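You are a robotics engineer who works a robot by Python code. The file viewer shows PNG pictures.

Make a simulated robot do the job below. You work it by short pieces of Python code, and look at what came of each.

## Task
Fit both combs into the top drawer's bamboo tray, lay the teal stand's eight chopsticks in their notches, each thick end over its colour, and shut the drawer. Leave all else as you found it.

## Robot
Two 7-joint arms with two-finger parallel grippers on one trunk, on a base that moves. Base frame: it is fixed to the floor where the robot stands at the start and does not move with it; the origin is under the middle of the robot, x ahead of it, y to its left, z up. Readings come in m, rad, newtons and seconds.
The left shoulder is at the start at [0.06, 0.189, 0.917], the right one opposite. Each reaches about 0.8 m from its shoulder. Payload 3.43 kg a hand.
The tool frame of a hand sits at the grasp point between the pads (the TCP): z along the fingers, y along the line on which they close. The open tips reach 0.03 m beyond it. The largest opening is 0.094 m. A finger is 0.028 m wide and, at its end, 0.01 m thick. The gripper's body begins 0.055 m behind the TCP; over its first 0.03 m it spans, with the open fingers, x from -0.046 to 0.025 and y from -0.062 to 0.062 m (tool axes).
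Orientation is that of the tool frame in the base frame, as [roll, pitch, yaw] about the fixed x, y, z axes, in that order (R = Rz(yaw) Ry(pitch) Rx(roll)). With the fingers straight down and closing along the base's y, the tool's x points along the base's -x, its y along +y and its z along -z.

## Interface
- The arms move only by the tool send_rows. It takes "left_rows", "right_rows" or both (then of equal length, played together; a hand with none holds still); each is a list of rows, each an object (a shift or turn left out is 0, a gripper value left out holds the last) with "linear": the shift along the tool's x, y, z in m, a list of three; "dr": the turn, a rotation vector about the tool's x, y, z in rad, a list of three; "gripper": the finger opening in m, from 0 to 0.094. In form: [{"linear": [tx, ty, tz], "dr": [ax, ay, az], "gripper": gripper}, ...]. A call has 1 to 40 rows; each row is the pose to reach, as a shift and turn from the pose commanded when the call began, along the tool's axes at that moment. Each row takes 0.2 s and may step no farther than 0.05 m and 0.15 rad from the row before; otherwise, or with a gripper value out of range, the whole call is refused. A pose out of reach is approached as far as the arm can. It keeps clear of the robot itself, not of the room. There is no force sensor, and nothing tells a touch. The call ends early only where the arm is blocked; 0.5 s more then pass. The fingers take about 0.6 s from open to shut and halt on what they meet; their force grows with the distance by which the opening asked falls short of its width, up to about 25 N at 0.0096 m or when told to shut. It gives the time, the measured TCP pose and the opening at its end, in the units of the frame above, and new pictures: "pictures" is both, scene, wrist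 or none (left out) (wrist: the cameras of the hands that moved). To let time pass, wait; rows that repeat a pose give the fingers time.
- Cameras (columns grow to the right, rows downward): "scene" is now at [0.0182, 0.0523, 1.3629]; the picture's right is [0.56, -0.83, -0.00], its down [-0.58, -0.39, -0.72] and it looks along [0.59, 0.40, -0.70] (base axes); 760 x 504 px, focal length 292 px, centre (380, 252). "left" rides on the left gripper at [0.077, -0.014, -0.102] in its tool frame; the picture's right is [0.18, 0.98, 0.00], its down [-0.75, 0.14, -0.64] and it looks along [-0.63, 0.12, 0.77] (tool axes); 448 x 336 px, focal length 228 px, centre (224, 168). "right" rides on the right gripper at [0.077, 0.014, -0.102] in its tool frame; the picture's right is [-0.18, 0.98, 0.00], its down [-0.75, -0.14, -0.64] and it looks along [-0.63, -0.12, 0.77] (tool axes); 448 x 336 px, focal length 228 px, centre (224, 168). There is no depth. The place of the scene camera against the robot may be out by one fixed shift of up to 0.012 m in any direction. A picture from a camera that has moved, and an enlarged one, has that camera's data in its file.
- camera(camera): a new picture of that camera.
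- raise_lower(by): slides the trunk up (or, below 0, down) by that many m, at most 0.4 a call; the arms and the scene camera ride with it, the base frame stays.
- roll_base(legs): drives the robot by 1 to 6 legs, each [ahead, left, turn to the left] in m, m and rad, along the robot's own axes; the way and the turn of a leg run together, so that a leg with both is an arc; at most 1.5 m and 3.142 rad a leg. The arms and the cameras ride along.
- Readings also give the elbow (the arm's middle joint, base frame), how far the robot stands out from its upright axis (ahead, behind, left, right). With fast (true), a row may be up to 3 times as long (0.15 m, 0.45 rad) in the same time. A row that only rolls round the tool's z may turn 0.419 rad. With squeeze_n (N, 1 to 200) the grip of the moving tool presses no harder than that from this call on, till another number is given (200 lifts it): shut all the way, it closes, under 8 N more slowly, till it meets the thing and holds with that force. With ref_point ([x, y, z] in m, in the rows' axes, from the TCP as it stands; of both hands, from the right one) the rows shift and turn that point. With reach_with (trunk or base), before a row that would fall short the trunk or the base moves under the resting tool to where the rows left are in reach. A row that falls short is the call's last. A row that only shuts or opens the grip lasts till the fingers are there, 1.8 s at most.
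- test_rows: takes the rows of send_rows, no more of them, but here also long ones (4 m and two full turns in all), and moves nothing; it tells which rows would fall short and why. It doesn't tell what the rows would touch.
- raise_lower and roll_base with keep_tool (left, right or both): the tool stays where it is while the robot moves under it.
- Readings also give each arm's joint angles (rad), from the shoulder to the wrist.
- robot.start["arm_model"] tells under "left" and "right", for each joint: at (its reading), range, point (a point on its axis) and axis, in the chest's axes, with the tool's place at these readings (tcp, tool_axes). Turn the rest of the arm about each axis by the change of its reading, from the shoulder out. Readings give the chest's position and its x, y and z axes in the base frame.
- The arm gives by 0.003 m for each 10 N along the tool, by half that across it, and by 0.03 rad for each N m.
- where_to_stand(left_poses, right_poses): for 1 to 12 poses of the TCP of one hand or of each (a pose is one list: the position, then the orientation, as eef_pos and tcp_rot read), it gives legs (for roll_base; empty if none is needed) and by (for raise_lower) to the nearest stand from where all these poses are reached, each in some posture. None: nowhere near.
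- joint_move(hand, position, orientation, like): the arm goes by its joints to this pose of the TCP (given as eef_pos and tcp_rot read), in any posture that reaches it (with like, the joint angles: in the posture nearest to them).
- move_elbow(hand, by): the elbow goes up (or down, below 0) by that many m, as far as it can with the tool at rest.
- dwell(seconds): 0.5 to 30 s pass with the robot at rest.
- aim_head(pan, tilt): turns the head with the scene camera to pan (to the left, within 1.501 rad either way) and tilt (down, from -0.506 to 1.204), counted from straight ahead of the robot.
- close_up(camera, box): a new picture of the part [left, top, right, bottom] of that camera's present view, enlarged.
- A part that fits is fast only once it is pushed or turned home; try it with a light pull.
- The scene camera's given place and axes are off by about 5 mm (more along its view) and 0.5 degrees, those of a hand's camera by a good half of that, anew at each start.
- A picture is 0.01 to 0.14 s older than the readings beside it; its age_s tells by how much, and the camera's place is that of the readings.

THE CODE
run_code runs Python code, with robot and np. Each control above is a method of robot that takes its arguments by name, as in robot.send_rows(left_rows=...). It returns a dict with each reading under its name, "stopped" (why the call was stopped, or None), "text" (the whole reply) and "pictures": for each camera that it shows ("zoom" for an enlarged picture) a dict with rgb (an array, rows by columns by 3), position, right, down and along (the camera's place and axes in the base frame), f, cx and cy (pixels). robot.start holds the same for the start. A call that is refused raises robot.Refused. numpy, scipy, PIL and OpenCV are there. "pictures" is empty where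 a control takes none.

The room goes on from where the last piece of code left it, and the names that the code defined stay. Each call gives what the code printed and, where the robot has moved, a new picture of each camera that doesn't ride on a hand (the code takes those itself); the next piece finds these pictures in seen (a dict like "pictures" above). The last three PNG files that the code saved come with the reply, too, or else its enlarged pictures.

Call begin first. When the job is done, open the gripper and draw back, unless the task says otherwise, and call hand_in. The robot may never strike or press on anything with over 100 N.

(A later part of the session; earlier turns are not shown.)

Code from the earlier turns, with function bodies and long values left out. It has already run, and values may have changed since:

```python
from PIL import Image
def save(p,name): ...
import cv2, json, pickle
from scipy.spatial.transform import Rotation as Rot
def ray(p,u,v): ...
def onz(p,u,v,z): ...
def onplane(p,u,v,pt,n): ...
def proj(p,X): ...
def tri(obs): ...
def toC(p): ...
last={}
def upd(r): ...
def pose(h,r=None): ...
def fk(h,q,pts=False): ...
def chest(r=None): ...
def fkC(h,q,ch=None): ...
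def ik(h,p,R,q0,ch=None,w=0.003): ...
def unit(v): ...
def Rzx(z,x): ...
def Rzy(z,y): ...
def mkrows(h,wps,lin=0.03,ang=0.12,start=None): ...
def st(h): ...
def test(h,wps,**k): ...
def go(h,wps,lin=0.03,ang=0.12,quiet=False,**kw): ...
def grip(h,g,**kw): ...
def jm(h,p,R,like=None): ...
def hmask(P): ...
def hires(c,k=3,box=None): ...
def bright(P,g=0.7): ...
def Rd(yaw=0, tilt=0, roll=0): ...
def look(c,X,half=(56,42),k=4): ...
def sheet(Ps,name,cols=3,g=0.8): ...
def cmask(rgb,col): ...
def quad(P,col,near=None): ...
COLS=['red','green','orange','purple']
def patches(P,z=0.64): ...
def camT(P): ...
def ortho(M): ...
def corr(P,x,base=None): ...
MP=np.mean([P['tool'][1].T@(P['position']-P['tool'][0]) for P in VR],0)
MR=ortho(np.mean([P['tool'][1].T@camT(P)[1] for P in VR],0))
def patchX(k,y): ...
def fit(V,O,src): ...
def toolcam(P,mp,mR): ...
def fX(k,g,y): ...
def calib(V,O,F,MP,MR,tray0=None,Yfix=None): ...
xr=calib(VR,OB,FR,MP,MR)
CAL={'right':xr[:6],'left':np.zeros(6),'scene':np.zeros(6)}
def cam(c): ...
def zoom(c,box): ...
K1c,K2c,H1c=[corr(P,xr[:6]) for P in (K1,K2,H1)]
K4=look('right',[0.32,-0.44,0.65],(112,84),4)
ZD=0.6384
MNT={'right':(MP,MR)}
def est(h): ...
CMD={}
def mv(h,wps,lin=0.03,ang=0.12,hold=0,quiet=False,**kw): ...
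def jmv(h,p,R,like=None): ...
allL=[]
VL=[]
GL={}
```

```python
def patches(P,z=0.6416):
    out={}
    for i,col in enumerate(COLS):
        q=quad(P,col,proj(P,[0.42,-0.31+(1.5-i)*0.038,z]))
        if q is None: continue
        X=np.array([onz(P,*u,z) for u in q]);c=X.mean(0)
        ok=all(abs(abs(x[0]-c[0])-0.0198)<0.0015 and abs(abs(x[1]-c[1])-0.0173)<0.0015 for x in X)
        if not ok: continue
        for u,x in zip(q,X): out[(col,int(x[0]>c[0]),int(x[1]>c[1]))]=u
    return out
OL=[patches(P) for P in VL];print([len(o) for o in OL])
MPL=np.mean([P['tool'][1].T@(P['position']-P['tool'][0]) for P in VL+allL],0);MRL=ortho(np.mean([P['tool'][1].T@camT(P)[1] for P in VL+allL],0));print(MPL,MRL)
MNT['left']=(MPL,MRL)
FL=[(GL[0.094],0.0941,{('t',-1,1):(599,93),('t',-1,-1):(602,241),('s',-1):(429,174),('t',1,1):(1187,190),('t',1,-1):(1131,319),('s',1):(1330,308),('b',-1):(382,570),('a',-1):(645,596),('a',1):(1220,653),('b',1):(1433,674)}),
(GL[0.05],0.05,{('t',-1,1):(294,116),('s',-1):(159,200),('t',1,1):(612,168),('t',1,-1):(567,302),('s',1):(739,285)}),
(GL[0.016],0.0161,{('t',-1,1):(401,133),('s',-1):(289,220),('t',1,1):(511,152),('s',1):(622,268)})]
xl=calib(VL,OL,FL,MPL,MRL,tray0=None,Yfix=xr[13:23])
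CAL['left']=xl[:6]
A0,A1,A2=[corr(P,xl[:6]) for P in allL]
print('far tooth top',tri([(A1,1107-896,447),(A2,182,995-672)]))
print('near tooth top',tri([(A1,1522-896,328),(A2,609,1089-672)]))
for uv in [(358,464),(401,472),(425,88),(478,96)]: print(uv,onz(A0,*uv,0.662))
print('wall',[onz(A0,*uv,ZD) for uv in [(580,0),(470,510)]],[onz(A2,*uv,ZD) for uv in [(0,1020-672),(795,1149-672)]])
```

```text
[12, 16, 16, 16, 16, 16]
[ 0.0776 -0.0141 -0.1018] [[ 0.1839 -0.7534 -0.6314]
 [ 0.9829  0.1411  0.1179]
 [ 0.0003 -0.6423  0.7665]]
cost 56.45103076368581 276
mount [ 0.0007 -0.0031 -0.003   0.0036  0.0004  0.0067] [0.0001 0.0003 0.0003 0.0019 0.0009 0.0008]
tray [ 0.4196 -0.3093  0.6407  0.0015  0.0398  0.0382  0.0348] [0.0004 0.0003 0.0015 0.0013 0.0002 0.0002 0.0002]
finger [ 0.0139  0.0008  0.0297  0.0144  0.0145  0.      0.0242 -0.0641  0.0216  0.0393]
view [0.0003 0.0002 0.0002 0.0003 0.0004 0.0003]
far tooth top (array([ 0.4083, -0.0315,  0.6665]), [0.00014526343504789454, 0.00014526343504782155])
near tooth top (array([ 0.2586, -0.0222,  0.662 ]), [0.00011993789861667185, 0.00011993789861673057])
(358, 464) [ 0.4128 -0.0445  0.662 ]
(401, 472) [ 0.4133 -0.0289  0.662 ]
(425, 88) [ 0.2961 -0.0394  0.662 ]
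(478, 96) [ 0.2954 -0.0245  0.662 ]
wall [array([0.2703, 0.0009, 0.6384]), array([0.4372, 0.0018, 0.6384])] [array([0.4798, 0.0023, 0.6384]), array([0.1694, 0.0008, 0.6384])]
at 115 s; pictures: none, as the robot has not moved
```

```python
def line3(Pa,a1,a2,Pb,b1,b2):
    o,d1=ray(Pa,*a1);_,d2=ray(Pa,*a2);n=np.cross(d1,d2)
    return [onplane(Pb,*b,o,n) for b in(b1,b2)]
print('basket rim',line3(A0,(316,0),(298,520),A2,(150,917-672),(860,1013-672)))
print('left wall top',line3(A0,(735,0),(532,670),A2,(140,1236-672),(690,1312-672)))
G4=corr(GL[0.094],xl[:6])
print('black ends bottom',onz(G4,647,337,ZD),onz(G4,1049,420,ZD))
print('black notch bottom',[onplane(G4,*uv,[0.2653,-0.4326,0],[0.095,1,0]) for uv in[(641,358),(866,395),(1052,441)]])
print('grey ends bottom',onz(A2,179,921-672,ZD),onz(A2,631,1025-672,ZD),onz(A1,1520-896,255,ZD))
pl=onz(A2,631,1025-672,ZD)
print('grey side',[onplane(A2,u,v-672,pl,[0.055,1,0]) for u,v in[(164,941),(183,951),(204,940),(226,947),(637,1046),(621,1050)]])
for nm,uv in [('near rib2 a',(609,241)),('near rib2 b',(627,243)),('far1 a',(950,289)),('far1 b',(966,291)),('far2 a',(1013,298)),('far2 b',(1029,300))]: print(nm,onz(G4,*uv,0.641))
```

```text
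basket rim [array([ 0.4127, -0.0625,  0.6884]), array([ 0.196 , -0.0724,  0.6865])]
left wall top [array([0.4072, 0.0201, 0.7314]), array([0.2283, 0.0192, 0.7316])]
black ends bottom [ 0.2629 -0.432   0.6384] [ 0.4253 -0.4479  0.6384]
black notch bottom [array([ 0.2631, -0.4324,  0.65  ]), array([ 0.3484, -0.4405,  0.6455]), array([ 0.4249, -0.4478,  0.6504])]
grey ends bottom [ 0.4153 -0.0452  0.6384] [ 0.2514 -0.0375  0.6384] [ 0.2515 -0.0372  0.6384]
grey side [array([ 0.4148, -0.0465,  0.6625]), array([ 0.4079, -0.0462,  0.667 ]), array([ 0.4039, -0.0459,  0.6537]), array([ 0.3964, -0.0455,  0.6553]), array([ 0.2523, -0.0376,  0.6572]), array([ 0.2594, -0.038 ,  0.6642])]
near rib2 a [ 0.2503 -0.3883  0.641 ]
near rib2 b [ 0.2564 -0.3881  0.641 ]
far1 a [ 0.3704 -0.3877  0.641 ]
far1 b [ 0.3763 -0.3876  0.641 ]
far2 a [ 0.3938 -0.3877  0.641 ]
far2 b [ 0.3997 -0.3875  0.641 ]
at 115 s; pictures: none, as the robot has not moved
```

```python
print('right wall top inner',line3(K4,(157,0),(352,665),H1c,(20,62),(290,497)))
print('right wall floor',line3(K4,(322,0),(485,660),H1c,(218,0),(540,648)))
print('left wall floor',line3(A0,(580,0),(470,510),A2,(0,1020-672),(795,1149-672)))
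mv('left',[([0.33,-0.28,0.88],Rd(-90,0),0.094),([0.3,-0.2,0.92],Rd(-60,0))],ang=0.14)
L1=hires('left',3,(0,0,448,224));save(bright(L1,0.7),'a.png')
mv('left',[([0.3,-0.05,0.92],Rd(-20,0)),([0.28,0.1,0.97],Rd(0,0))],ang=0.14)
SD=hires('scene',6,(300,220,520,360));save(bright(SD,0.7),'b.png')
```

```text
right wall top inner [array([ 0.1921, -0.4772,  0.7459]), array([ 0.3555, -0.4871,  0.7447])]
right wall floor [array([ 0.1853, -0.4679,  0.643 ]), array([ 0.6131, -0.4701,  0.6295])]
left wall floor [array([0.4794, 0.0019, 0.6393]), array([0.17  , 0.0002, 0.6395])]
left at [ 0.2997 -0.2008  0.9203] err mm [-0.3 -0.8  0.3] mrad [-4. -2.  4.] g 0.0943 q [-0.552, 0.855, 0.321, 1.52, 0.007, 0.44, -0.485]
left at [0.2799 0.1021 0.9709] err mm [-0.1  2.1  0.9] mrad [2. 4. 3.] g 0.0943 q [0.22, 0.543, 0.415, 1.861, -0.005, 0.325, -0.199]
at 120 s; pictures: scene, a.png, b.png
```

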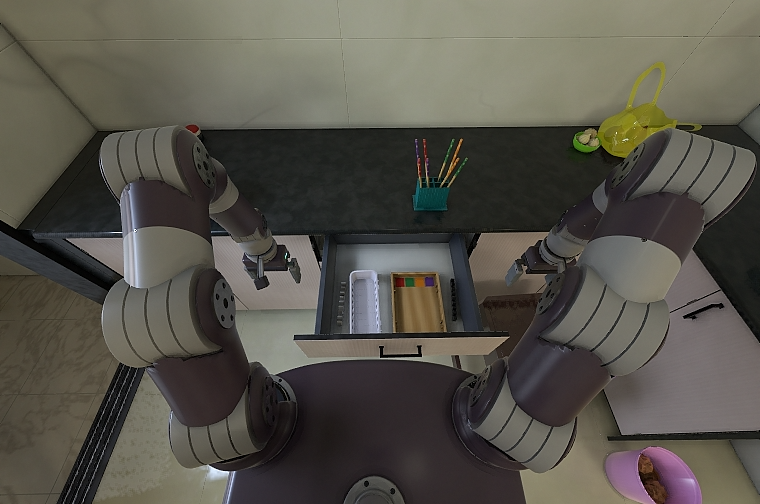

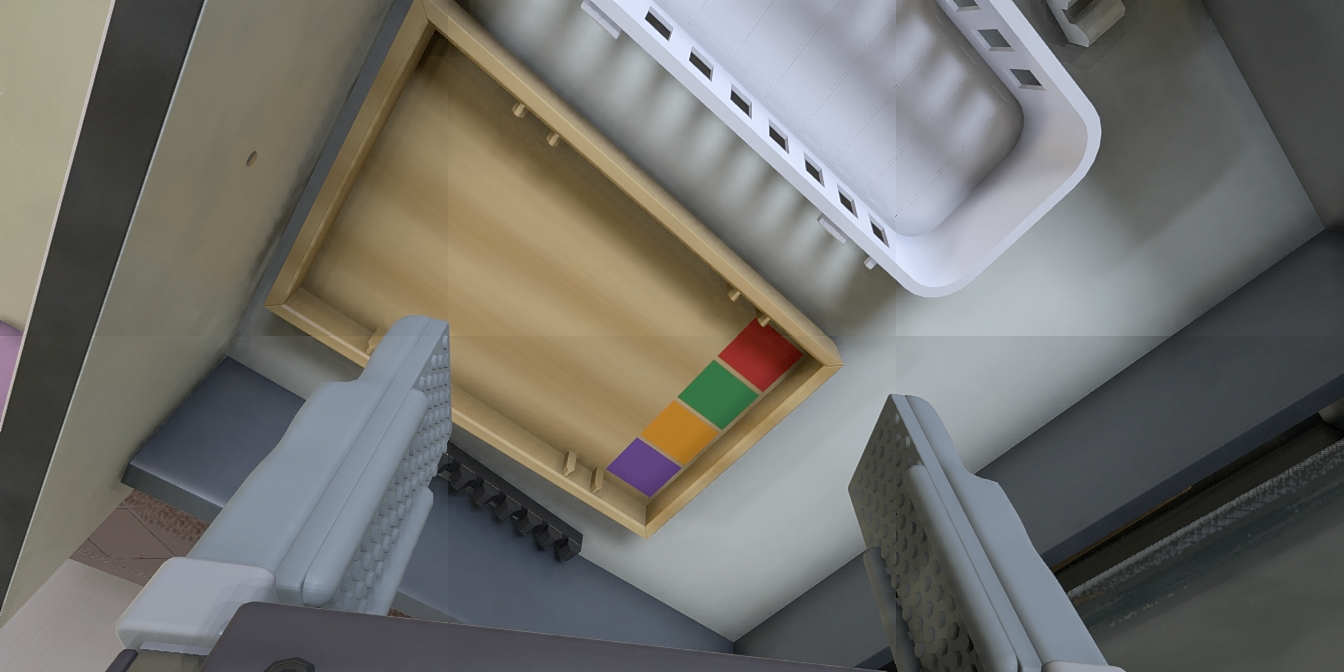

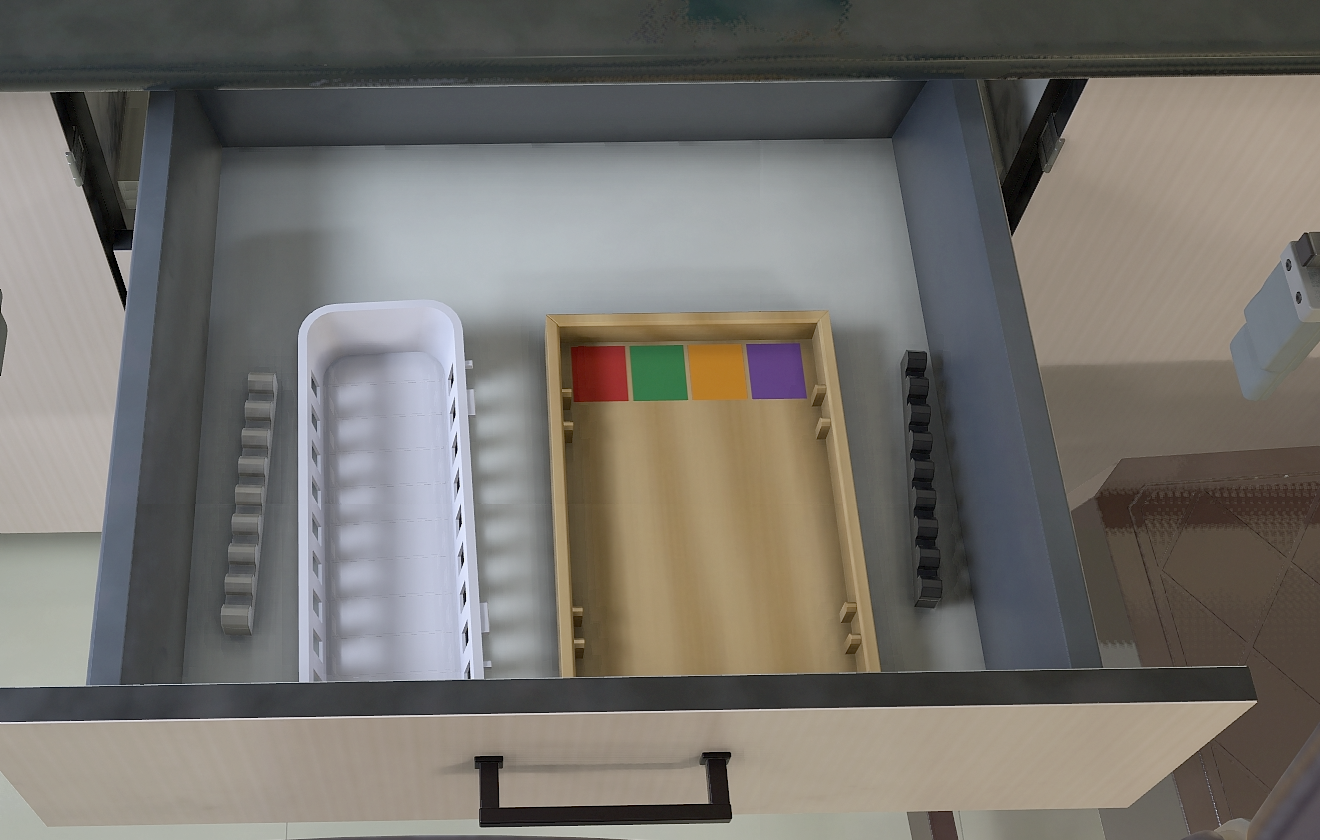

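```python
print('wall top corner',onplane(L1,132,462,[0.171,0,0],[1,0,0]),onplane(L1,122,481,[0.171,0,0],[1,0,0]),'floor corner',onz(L1,228,357,ZD),'panel top',onplane(L1,100,330,[0.171,0,0],[1,0,0]))
mv('right',[([0.3,-0.44,0.92],Rd(0,0))],lin=0.04)
mv('left',[([0.26,0.1,0.93],Rd(0,0))],lin=0.04)
r=upd(robot.raise_lower(by=-0.22,keep_tool='both'));print(r['stopped']);st('left');st('right')
RB=Rd(-5.5,0,10)
cb=np.array([0.3441,-0.4455,0.654])   # point of the comb to lie on the tool axis
def tcp_for(c,R,d): return c-R[:,2]*d   # c lies d beyond the TCP
for d in (0.16,0.06,0.022):
    print(ik('right',tcp_for(cb,RB,d),RB,np.array(last['right_joint angles'])))
```

```text
wall top corner [ 0.171  -0.4816  0.7328] [ 0.171  -0.4953  0.7356] floor corner [ 0.1702 -0.4679  0.6384] panel top [ 0.171  -0.3306  0.8166]
right at [ 0.3002 -0.4381  0.9214] err mm [0.2 1.9 1.4] mrad [-1.  3. -0.] g 0.0934 q [0.229, 0.81, 0.262, 1.796, -0.005, 0.274, -0.236]
left at [0.2589 0.1023 0.9311] err mm [-1.1  2.3  1.1] mrad [0. 5. 5.] g 0.0943 q [0.234, 0.625, 0.476, 1.873, -0.007, 0.171, -0.209]
None
left p [0.2586 0.101  0.9329] z [-0.003  0.002 -1.   ] x [-1.    -0.003  0.003] g 0.0943 q [0.232, 0.113, 0.288, 1.943, -0.002, 0.801, -0.215] chest [-0.124 -0.158  1.011]
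right p [ 0.2995 -0.4395  0.9224] z [-0.001  0.001 -1.   ] x [-1.    -0.     0.001] g 0.0934 q [0.23, 0.323, 0.166, 1.829, 0.003, 0.824, -0.244] chest [-0.124 -0.158  1.011]
(array([ 0.0701,  0.6107,  0.2735,  1.6478, -0.298 ,  0.6329,  0.2566]), np.float64(5.299657340979713e-05))
(array([ 0.1116,  0.8061,  0.3948,  1.5111, -0.4043,  0.4568,  0.3383]), np.float64(8.858710702406162e-05))
(array([ 0.1273,  0.893 ,  0.4359,  1.4288, -0.4471,  0.4126,  0.3695]), np.float64(0.0001051350181399359))
at 127 s; pictures: scene
```

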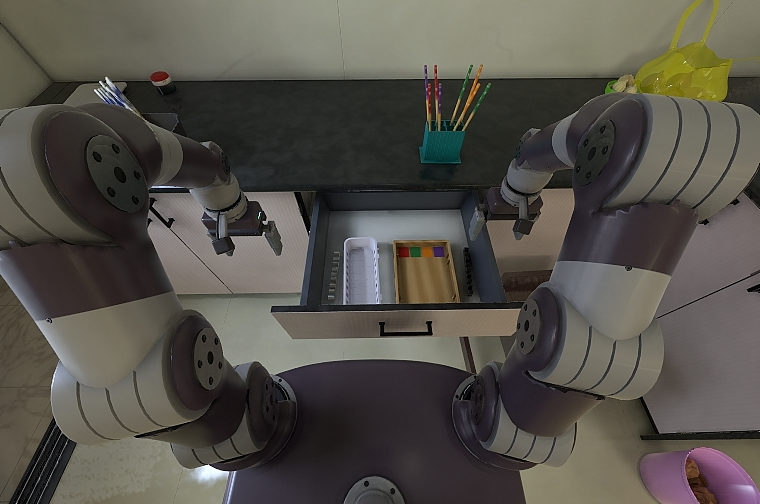

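```python
def draw(P,segs,col=(0,255,0),g=0.6,im=None):
    im=bright(P,g)['rgb'].copy() if im is None else im
    for a,b in segs:
        u=proj(P,np.array([a,b]))-0.5
        if np.abs(u).max()<1e4: cv2.line(im,tuple(int(round(x*16)) for x in u[0]),tuple(int(round(x*16)) for x in u[1]),col,1,cv2.LINE_AA,4)
    return im
def box(c,R,h):
    V=[np.array(c)+R@(np.array([i,j,k])*h) for i in(-1,1) for j in(-1,1) for k in(-1,1)]
    return [(V[a],V[b]) for a in range(8) for b in range(a+1,8) if bin(a^b).count('1')==1]
def Rz(d): return Rot.from_euler('z',d,degrees=True).as_matrix()
def tcam(P,h):
    # the picture in the tool's own frame
    mp,mR=MNT[h];x=CAL[h];return toolcam(P,mp+mR@x[:3],mR@Rot.from_rotvec(x[3:]).as_matrix())
jmv('right',tcp_for(cb,RB,0.2),RB)
mv('right',[(tcp_for(cb,RB,0.12),RB,0.022),(tcp_for(cb,RB,0.06),RB,0.022)],lin=0.02,hold=1)
P=hires('right',4,(168,0,280,168))
im=draw(P,box([0.3441,-0.4457,0.6504],Rz(-5.55),np.array([0.0817,0.00585,0.012])))
p,R=est('right');im=draw(P,[(p+R@[x,y,0.03],p+R@[x,y,0.068]) for x in(-0.014,0.014) for y in(-0.011,0.011)],(255,0,0),im=im)
Image.fromarray(im).save('a.png')
```

```text
right p [ 0.3475 -0.4112  0.8513] z [-0.02  -0.17  -0.985] x [-0.996  0.094  0.004] g 0.0934 q [0.054, 0.546, 0.218, 1.676, -0.26, 0.726, 0.225] chest [-0.124 -0.158  1.011]
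   est err [-0.4 -0.2  0.2]
right at [ 0.3438 -0.4343  0.7153] err mm [-1.3  0.9  2.2] mrad [2. 5. 1.] g 0.0217 q [0.11, 0.819, 0.353, 1.55, -0.403, 0.452, 0.34]
at 130 s; pictures: scene, a.png
```

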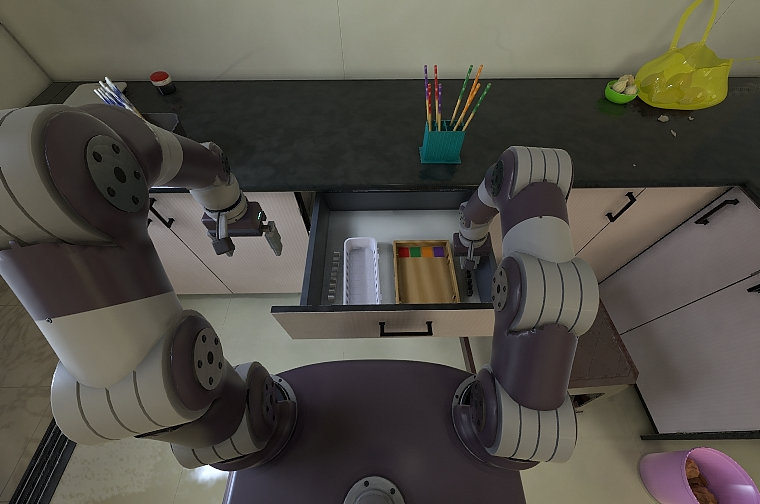

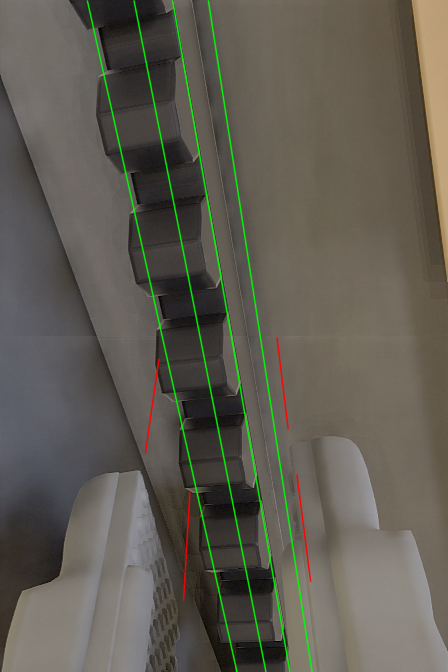

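```python
T=tcam(P,'right')
print(proj(T,[[0.0135,-0.0117,0.0298],[0.0135,0.0117,0.0298]]),proj(P,[p+R@[0.0135,-0.0117,0.0298],p+R@[0.0135,0.0117,0.0298]]))
print(pose('right')[0],fkC('right',last['right_joint angles'])[0],p,P['raw'][0]-R@MP,cam('right')['raw'][0]-R@MP)
print(P['cx'],P['cy'],P['f'],P['rgb'].shape)
z=zoom('right',[168,84,280,168]);print({k:v for k,v in z.items() if k!='rgb'});save(z,'a.png')
```

```text
[[139.6822 469.8491]
 [290.5404 444.3248]] [[141.6088 457.7597]
 [293.3596 432.0076]]
[ 0.343  -0.434   0.7151] [ 0.3427 -0.4336  0.7147] [ 0.3438 -0.4343  0.7153] [ 0.3453 -0.4349  0.7158] [ 0.3453 -0.4349  0.7158]
224.0 672.0 912.4 (672, 448, 3)
{'position': array([ 0.2726, -0.3983,  0.8104]), 'right': array([ 0.2706,  0.9476, -0.17  ]), 'down': array([ 0.7513, -0.0974,  0.6528]), 'along': array([ 0.602 , -0.3044, -0.7382]), 'f': 912.2, 'cx': 224.0, 'cy': 336.0, 'age_s': 0.046, 'raw': (array([ 0.272 , -0.3956,  0.8143]), array([[ 0.2747,  0.7512,  0.6003],
       [ 0.9462, -0.0999, -0.3081],
       [-0.1713,  0.6526, -0.7381]]))}
at 130 s; pictures: a.png
```

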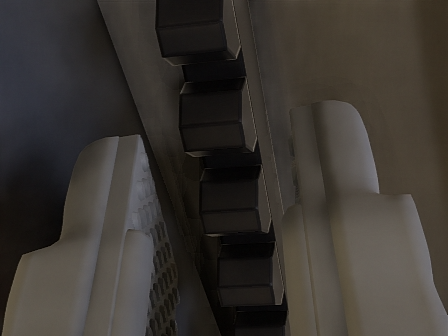

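```python
mv('right',[(tcp_for(cb,RB,0.021),RB,0.022)],lin=0.008,hold=1)
P1=hires('right',3,(150,0,299,224))
grip('right',0.0,squeeze_n=15)
P2=hires('right',3,(150,0,299,224))
sheet([P1,P2],'a.png',2,0.55);print(est('right'))
```

```text
right at [ 0.3442 -0.4418  0.6759] err mm [-0.2  0.   1.2] mrad [3. 4. 0.] g 0.0217 q [0.129, 0.918, 0.377, 1.473, -0.45, 0.405, 0.374]
right grip 0.0117 None
(array([ 0.3449, -0.4418,  0.6752]), array([[-0.9954,  0.0945, -0.0174],
       [ 0.0961,  0.9806, -0.1708],
       [ 0.0009, -0.1717, -0.9851]]))
at 132 s; pictures: scene, a.png
```

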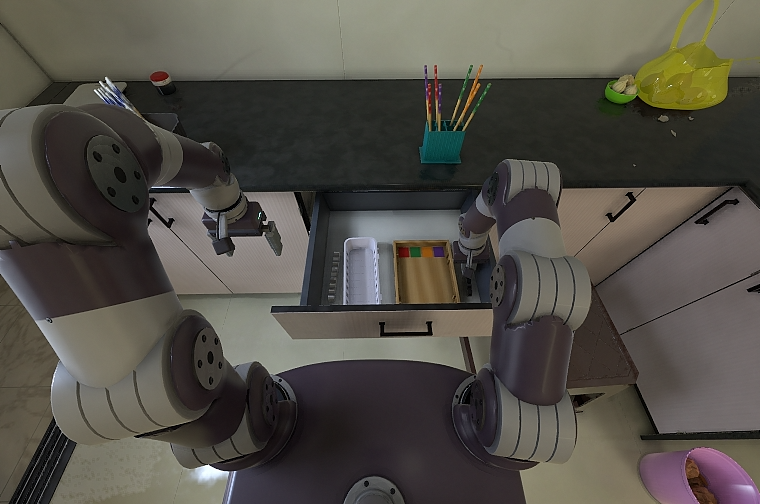

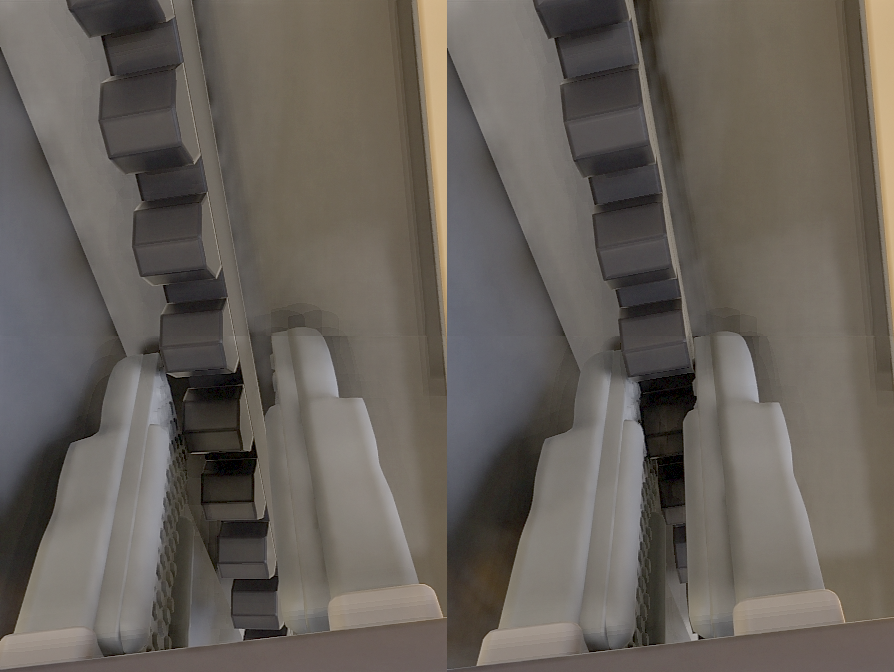

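```python
grip('right',0.0,squeeze_n=25)
mv('right',[(tcp_for(cb,RB,0.10),RB)],lin=0.015)
mv('right',[([0.33,-0.36,0.77],Rd(-5,0)),([0.32,-0.31,0.76],Rd(-90,0))],lin=0.02,ang=0.1,hold=1)
SE=hires('scene',6,(370,200,500,310));save(bright(SE,0.7),'a.png')
P=hires('right',3,(100,0,349,224));save(bright(P,0.6),'b.png')
```

```text
right grip 0.0117 None
right at [ 0.3461 -0.4286  0.753 ] err mm [ 0.3 -0.4  0.5] mrad [ 3. -0. -1.] g 0.0117 q [0.098, 0.724, 0.333, 1.593, -0.354, 0.515, 0.298]
right at [ 0.3211 -0.3097  0.7599] err mm [ 1.1  0.3 -0.1] mrad [-1.  1.  0.] g 0.0117 q [-0.112, 0.625, 0.374, 1.712, -0.002, 0.431, 1.67]
at 138 s; pictures: scene, a.png, b.png
```

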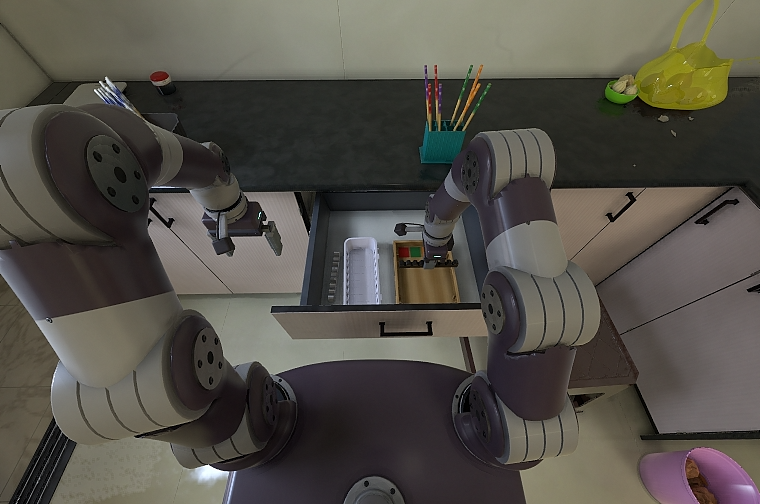

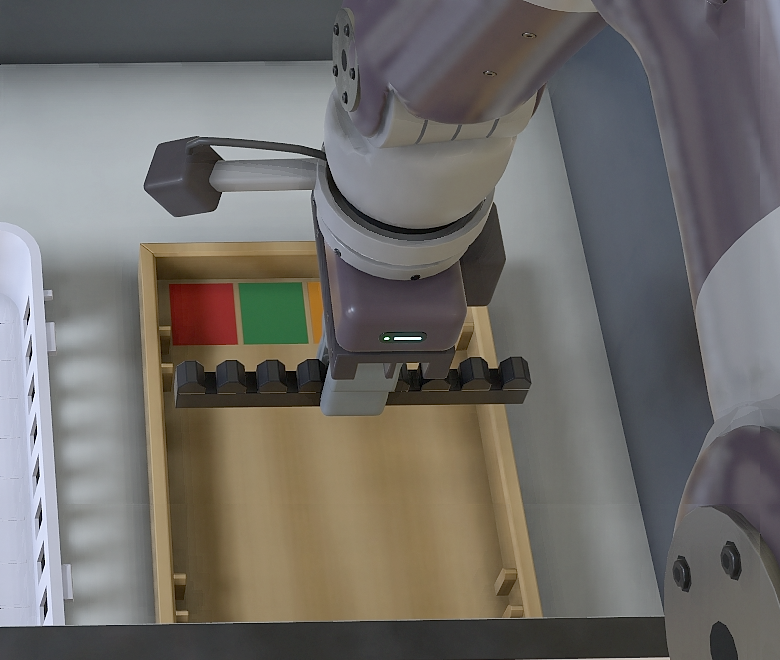

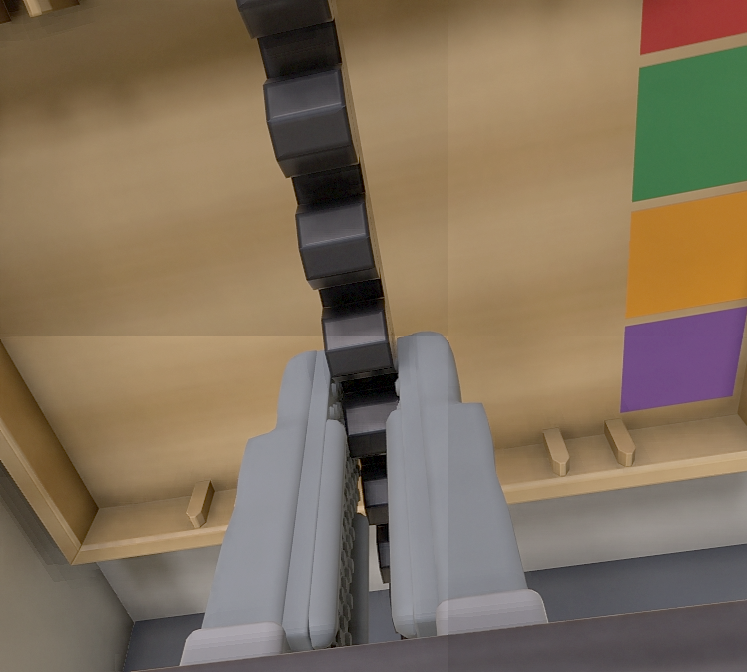

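```python
mv('right',[([0.2475,-0.31,0.76],Rd(-90,0)),([0.2475,-0.3096,0.725],Rd(-90,0))],lin=0.02,hold=1)
RLo=Rd(-130,-10)
print(ik('left',np.array([0.37,-0.11,0.80]),RLo,np.array(last['left_joint angles'])))
jmv('left',[0.33,-0.02,0.93],Rd(-90,0))
mv('left',[([0.36,-0.09,0.86],RLo),([0.37,-0.12,0.80],RLo)],lin=0.02)
PL=hires('left',4,(100,0,340,200));save(bright(PL,0.6),'a.png')
PR=hires('right',3,(100,0,349,224));save(bright(PR,0.6),'b.png')
```

```text
right at [ 0.2464 -0.3093  0.7247] err mm [-1.1  0.3 -0.3] mrad [-0.  1.  2.] g 0.0117 q [-0.133, 0.548, 0.529, 1.908, -0.002, 0.157, 1.691]
(array([-0.2305,  0.7503,  0.2832,  1.3724,  0.2133,  0.824 , -2.1781]), np.float64(0.00011018589101015853))
left p [ 0.3295 -0.0199  0.9298] z [-0.002  0.004 -1.   ] x [-0.003  1.     0.004] g 0.0943 q [-0.117, 0.314, 0.244, 1.691, -0.007, 0.888, -1.435] chest [-0.124 -0.158  1.011]
   est err [-0.1  0.3  0.3]
left at [ 0.3699 -0.1205  0.7994] err mm [-0.1 -0.5 -0.6] mrad [5. 3. 1.] g 0.0943 q [-0.253, 0.756, 0.281, 1.36, 0.209, 0.833, -2.15]
at 144 s; pictures: scene, a.png, b.png
```

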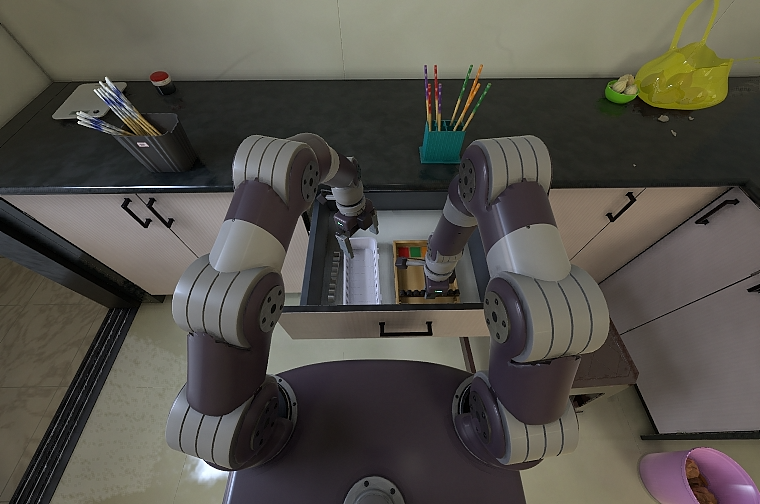

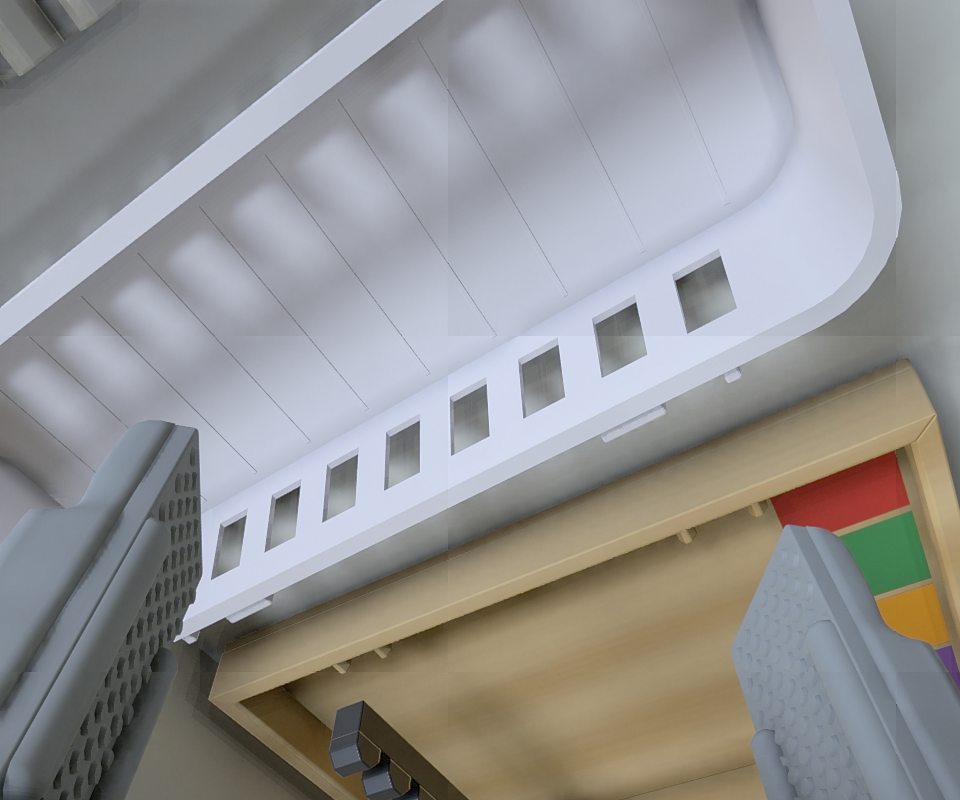

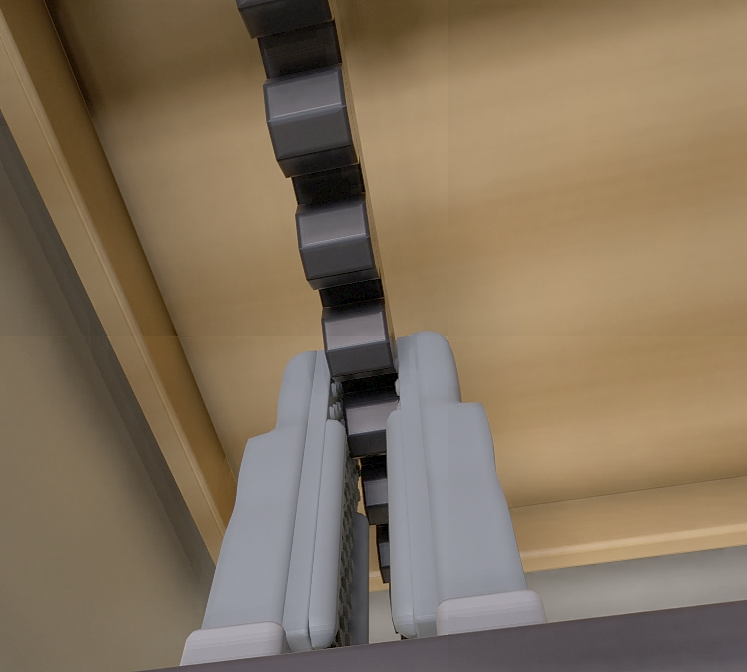

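```python
RLo=Rd(-122,-26)
print(ik('left',np.array([0.37,-0.175,0.785]),RLo,np.array(last['left_joint angles'])))
mv('left',[([0.37,-0.175,0.785],RLo)],lin=0.02,hold=1)
def trayseg(c=np.array([0.3165,-0.3096,0.641]),yaw=0.002):
    R=Rot.from_euler('z',yaw).as_matrix();S=box(c+[0,0,0.0123],R,np.array([0.1275,0.0835,0.0123]))
    for n in(0.2375,0.2555,0.375,0.3977):
        for s in(-1,1): S+=box(c+R@[n-0.3165,s*0.0807,0.01],R,np.array([0.0029,0.0028,0.01]))
    return S
PL=hires('left',6,(130,60,280,200))
p,R=est('right')
im=draw(PL,trayseg(),(0,255,0));im=draw(PL,box(p+R@[0,0,0.025],R,np.array([0.0817,0.00585,0.012])),(255,0,0),im=im)
sheet([bright(PL,0.6)['rgb'],im],'a.png',2)
```

```text
(array([-0.2496,  1.0817, -0.1264,  1.4585,  0.5447,  0.9399, -2.2401]), np.float64(0.0014454486988893357))
left at [ 0.3702 -0.1734  0.786 ] err mm [0.2 1.6 1. ] mrad [-1. -1. -1.] g 0.0943 q [-0.246, 0.922, 0.248, 1.223, 0.538, 0.96, -2.232]
at 146 s; pictures: scene, a.png
```

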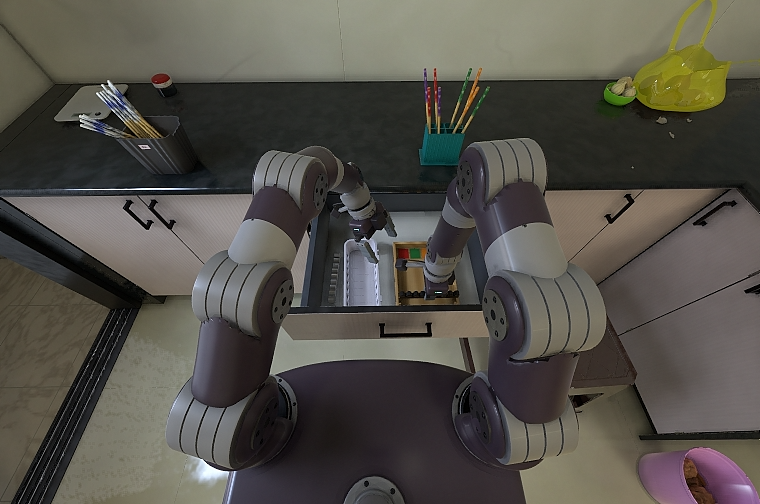

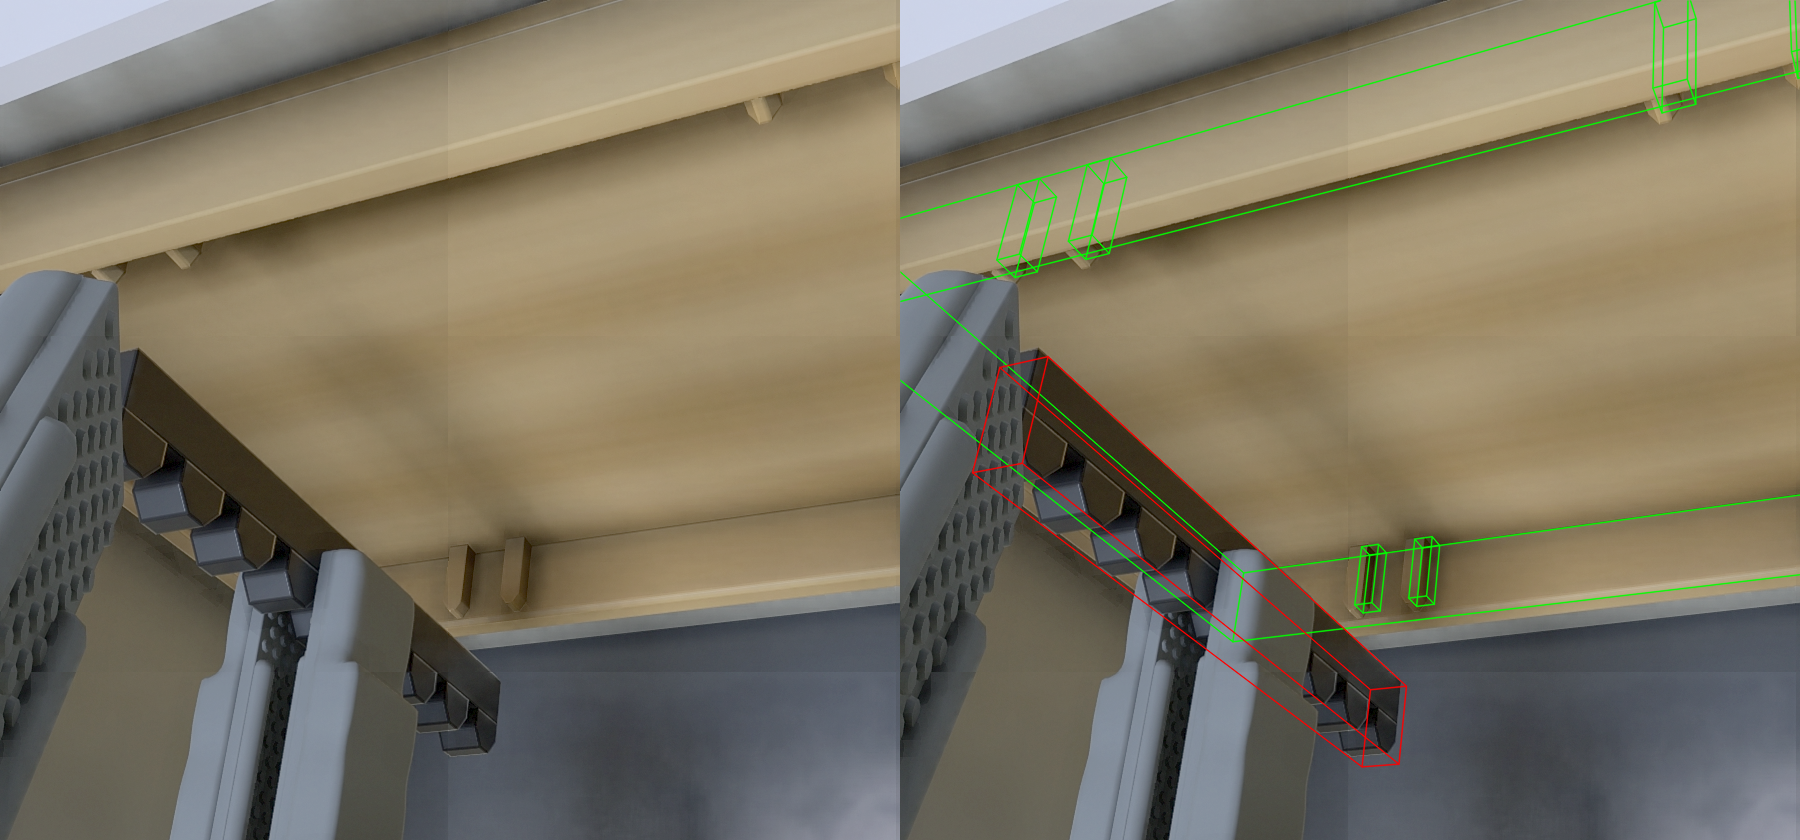

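```python
print([onz(PL,*uv,0.641) for uv in[(449,547),(468,545),(505,539),(524,537)]])
print([onz(PL,*uv,0.664) for uv in[(456,616),(513,609),(104,281),(186,267),(762,123)]])
print([onz(PL,*uv,p[2]-0.037) for uv in[(138,349),(500,683)]],p)
mv('right',[([0.2468,-0.3096,0.706],Rd(-90,0))],lin=0.008,hold=1)
PL=hires('left',6,(130,60,280,200));save(bright(PL,0.6),'a.png')
```

```text
[array([ 0.2308, -0.3868,  0.641 ]), array([ 0.2372, -0.3872,  0.641 ]), array([ 0.2499, -0.3868,  0.641 ]), array([ 0.2561, -0.3872,  0.641 ])]
[array([ 0.2348, -0.3892,  0.664 ]), array([ 0.2538, -0.3891,  0.664 ]), array([ 0.2346, -0.2293,  0.664 ]), array([ 0.2539, -0.231 ,  0.664 ]), array([ 0.3722, -0.2309,  0.664 ])]
[array([ 0.2524, -0.2253,  0.6879]), array([ 0.2521, -0.3887,  0.6879])] [ 0.2471 -0.3096  0.7249]
right at [ 0.2464 -0.31    0.7069] err mm [-0.4 -0.4  0.9] mrad [0. 2. 1.] g 0.0117 q [-0.134, 0.62, 0.555, 1.864, -0.002, 0.103, 1.693]
at 147 s; pictures: scene, a.png
```

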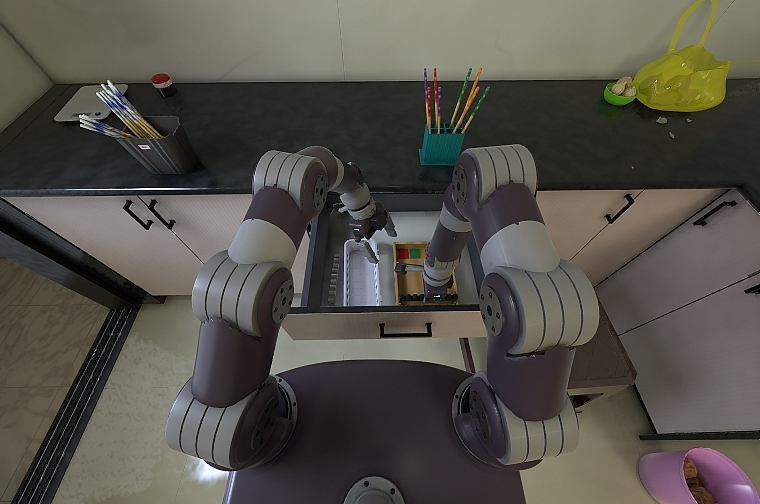

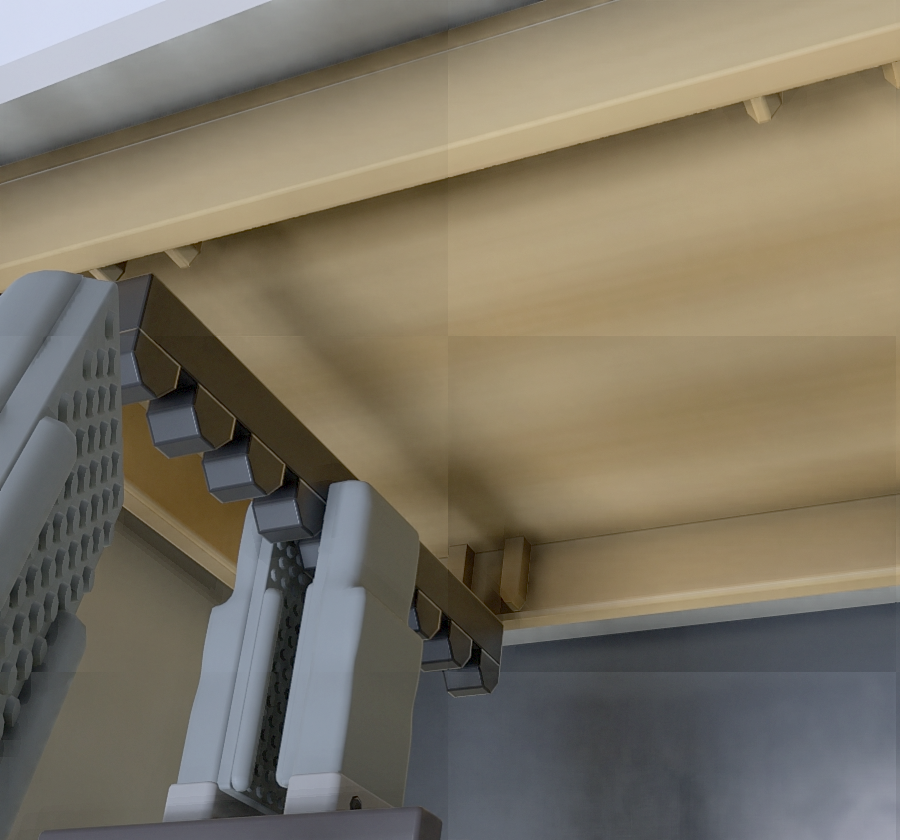

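```python
for z in(0.668,0.669,0.670,0.671):
    a,b=[onz(PL,*uv,z) for uv in[(151,274),(503,625)]];print(z,a,b,np.linalg.norm(a-b),(a+b)/2)
print([onz(PL,*uv,0.666) for uv in[(200,241),(740,101),(550,618),(890,581)]],[onz(PL,*uv,0.641) for uv in[(550,541),(890,497)]])
SE=hires('scene',6,(380,255,480,320));SE2=dict(SE);SE2['rgb']=cv2.resize(SE['rgb'],None,fx=2,fy=2,interpolation=cv2.INTER_CUBIC);save(bright(SE2,0.6),'a.png')
```

```text
0.668 [ 0.2494 -0.2269  0.668 ] [ 0.25   -0.3912  0.668 ] 0.1642280476234708 [ 0.2497 -0.3091  0.668 ]
0.669 [ 0.2503 -0.226   0.669 ] [ 0.2509 -0.3893  0.669 ] 0.1632804868294192 [ 0.2506 -0.3076  0.669 ]
0.67 [ 0.2513 -0.2251  0.67  ] [ 0.2519 -0.3874  0.67  ] 0.1623329260353675 [ 0.2516 -0.3062  0.67  ]
0.671 [ 0.2523 -0.2241  0.671 ] [ 0.2529 -0.3855  0.671 ] 0.16138536524131591 [ 0.2526 -0.3048  0.671 ]
[array([ 0.2631, -0.2238,  0.666 ]), array([ 0.3705, -0.2236,  0.666 ]), array([ 0.2638, -0.394 ,  0.666 ]), array([ 0.3629, -0.3955,  0.666 ])] [array([ 0.2626, -0.3918,  0.641 ]), array([ 0.3639, -0.3936,  0.641 ])]
at 147 s; pictures: a.png
```

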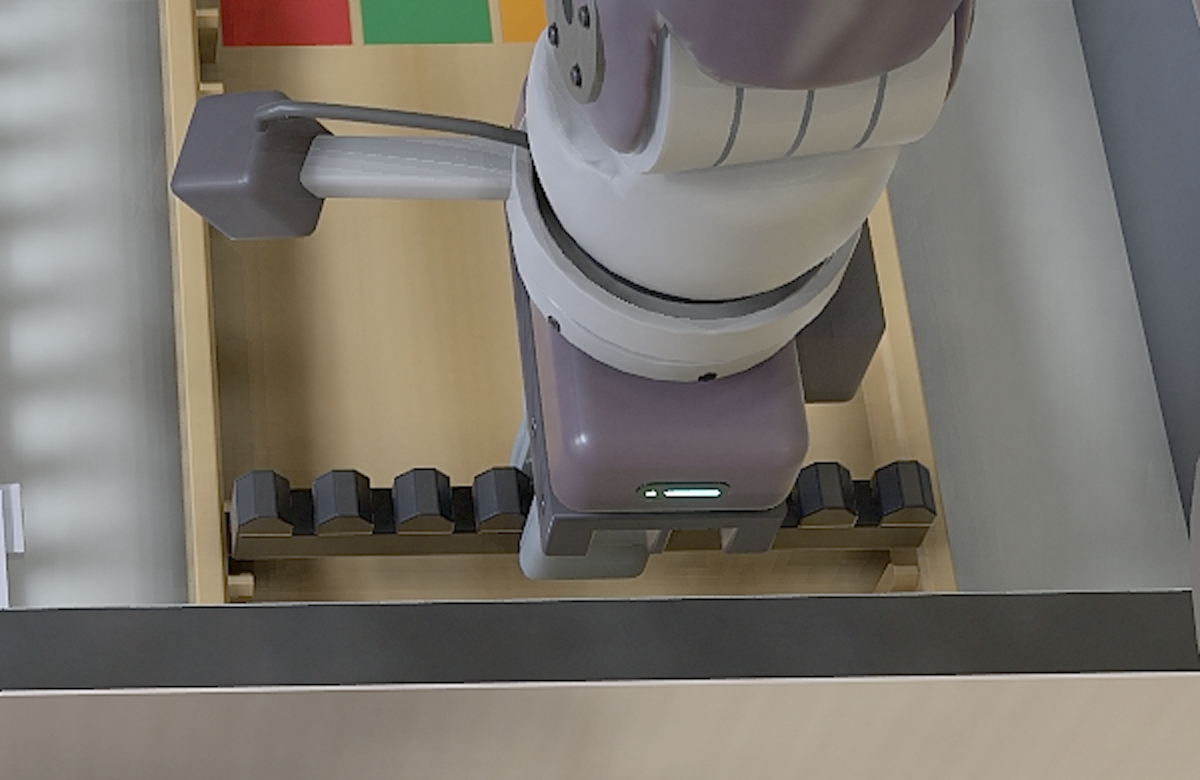

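```python
mv('right',[([0.2461,-0.3093,0.706],Rd(-90,0)),([0.2461,-0.3093,0.697],Rd(-90,0))],lin=0.003,hold=1)
def up2(P,k=2):
    Q=dict(P);Q['rgb']=cv2.resize(P['rgb'],None,fx=k,fy=k,interpolation=cv2.INTER_CUBIC);Q.update(f=P['f']*k,cx=P['cx']*k,cy=P['cy']*k);return Q
PL=hires('left',6,(130,60,280,200));save(bright(PL,0.6),'b.png')
SE=up2(hires('scene',6,(380,255,480,320)));save(bright(SE,0.6),'a.png')
```

```text
right at [ 0.2461 -0.3097  0.698 ] err mm [ 0.  -0.4  1. ] mrad [-1.  3.  1.] g 0.0117 q [-0.134, 0.646, 0.564, 1.847, -0.003, 0.087, 1.695]
at 148 s; pictures: scene, b.png, a.png
```

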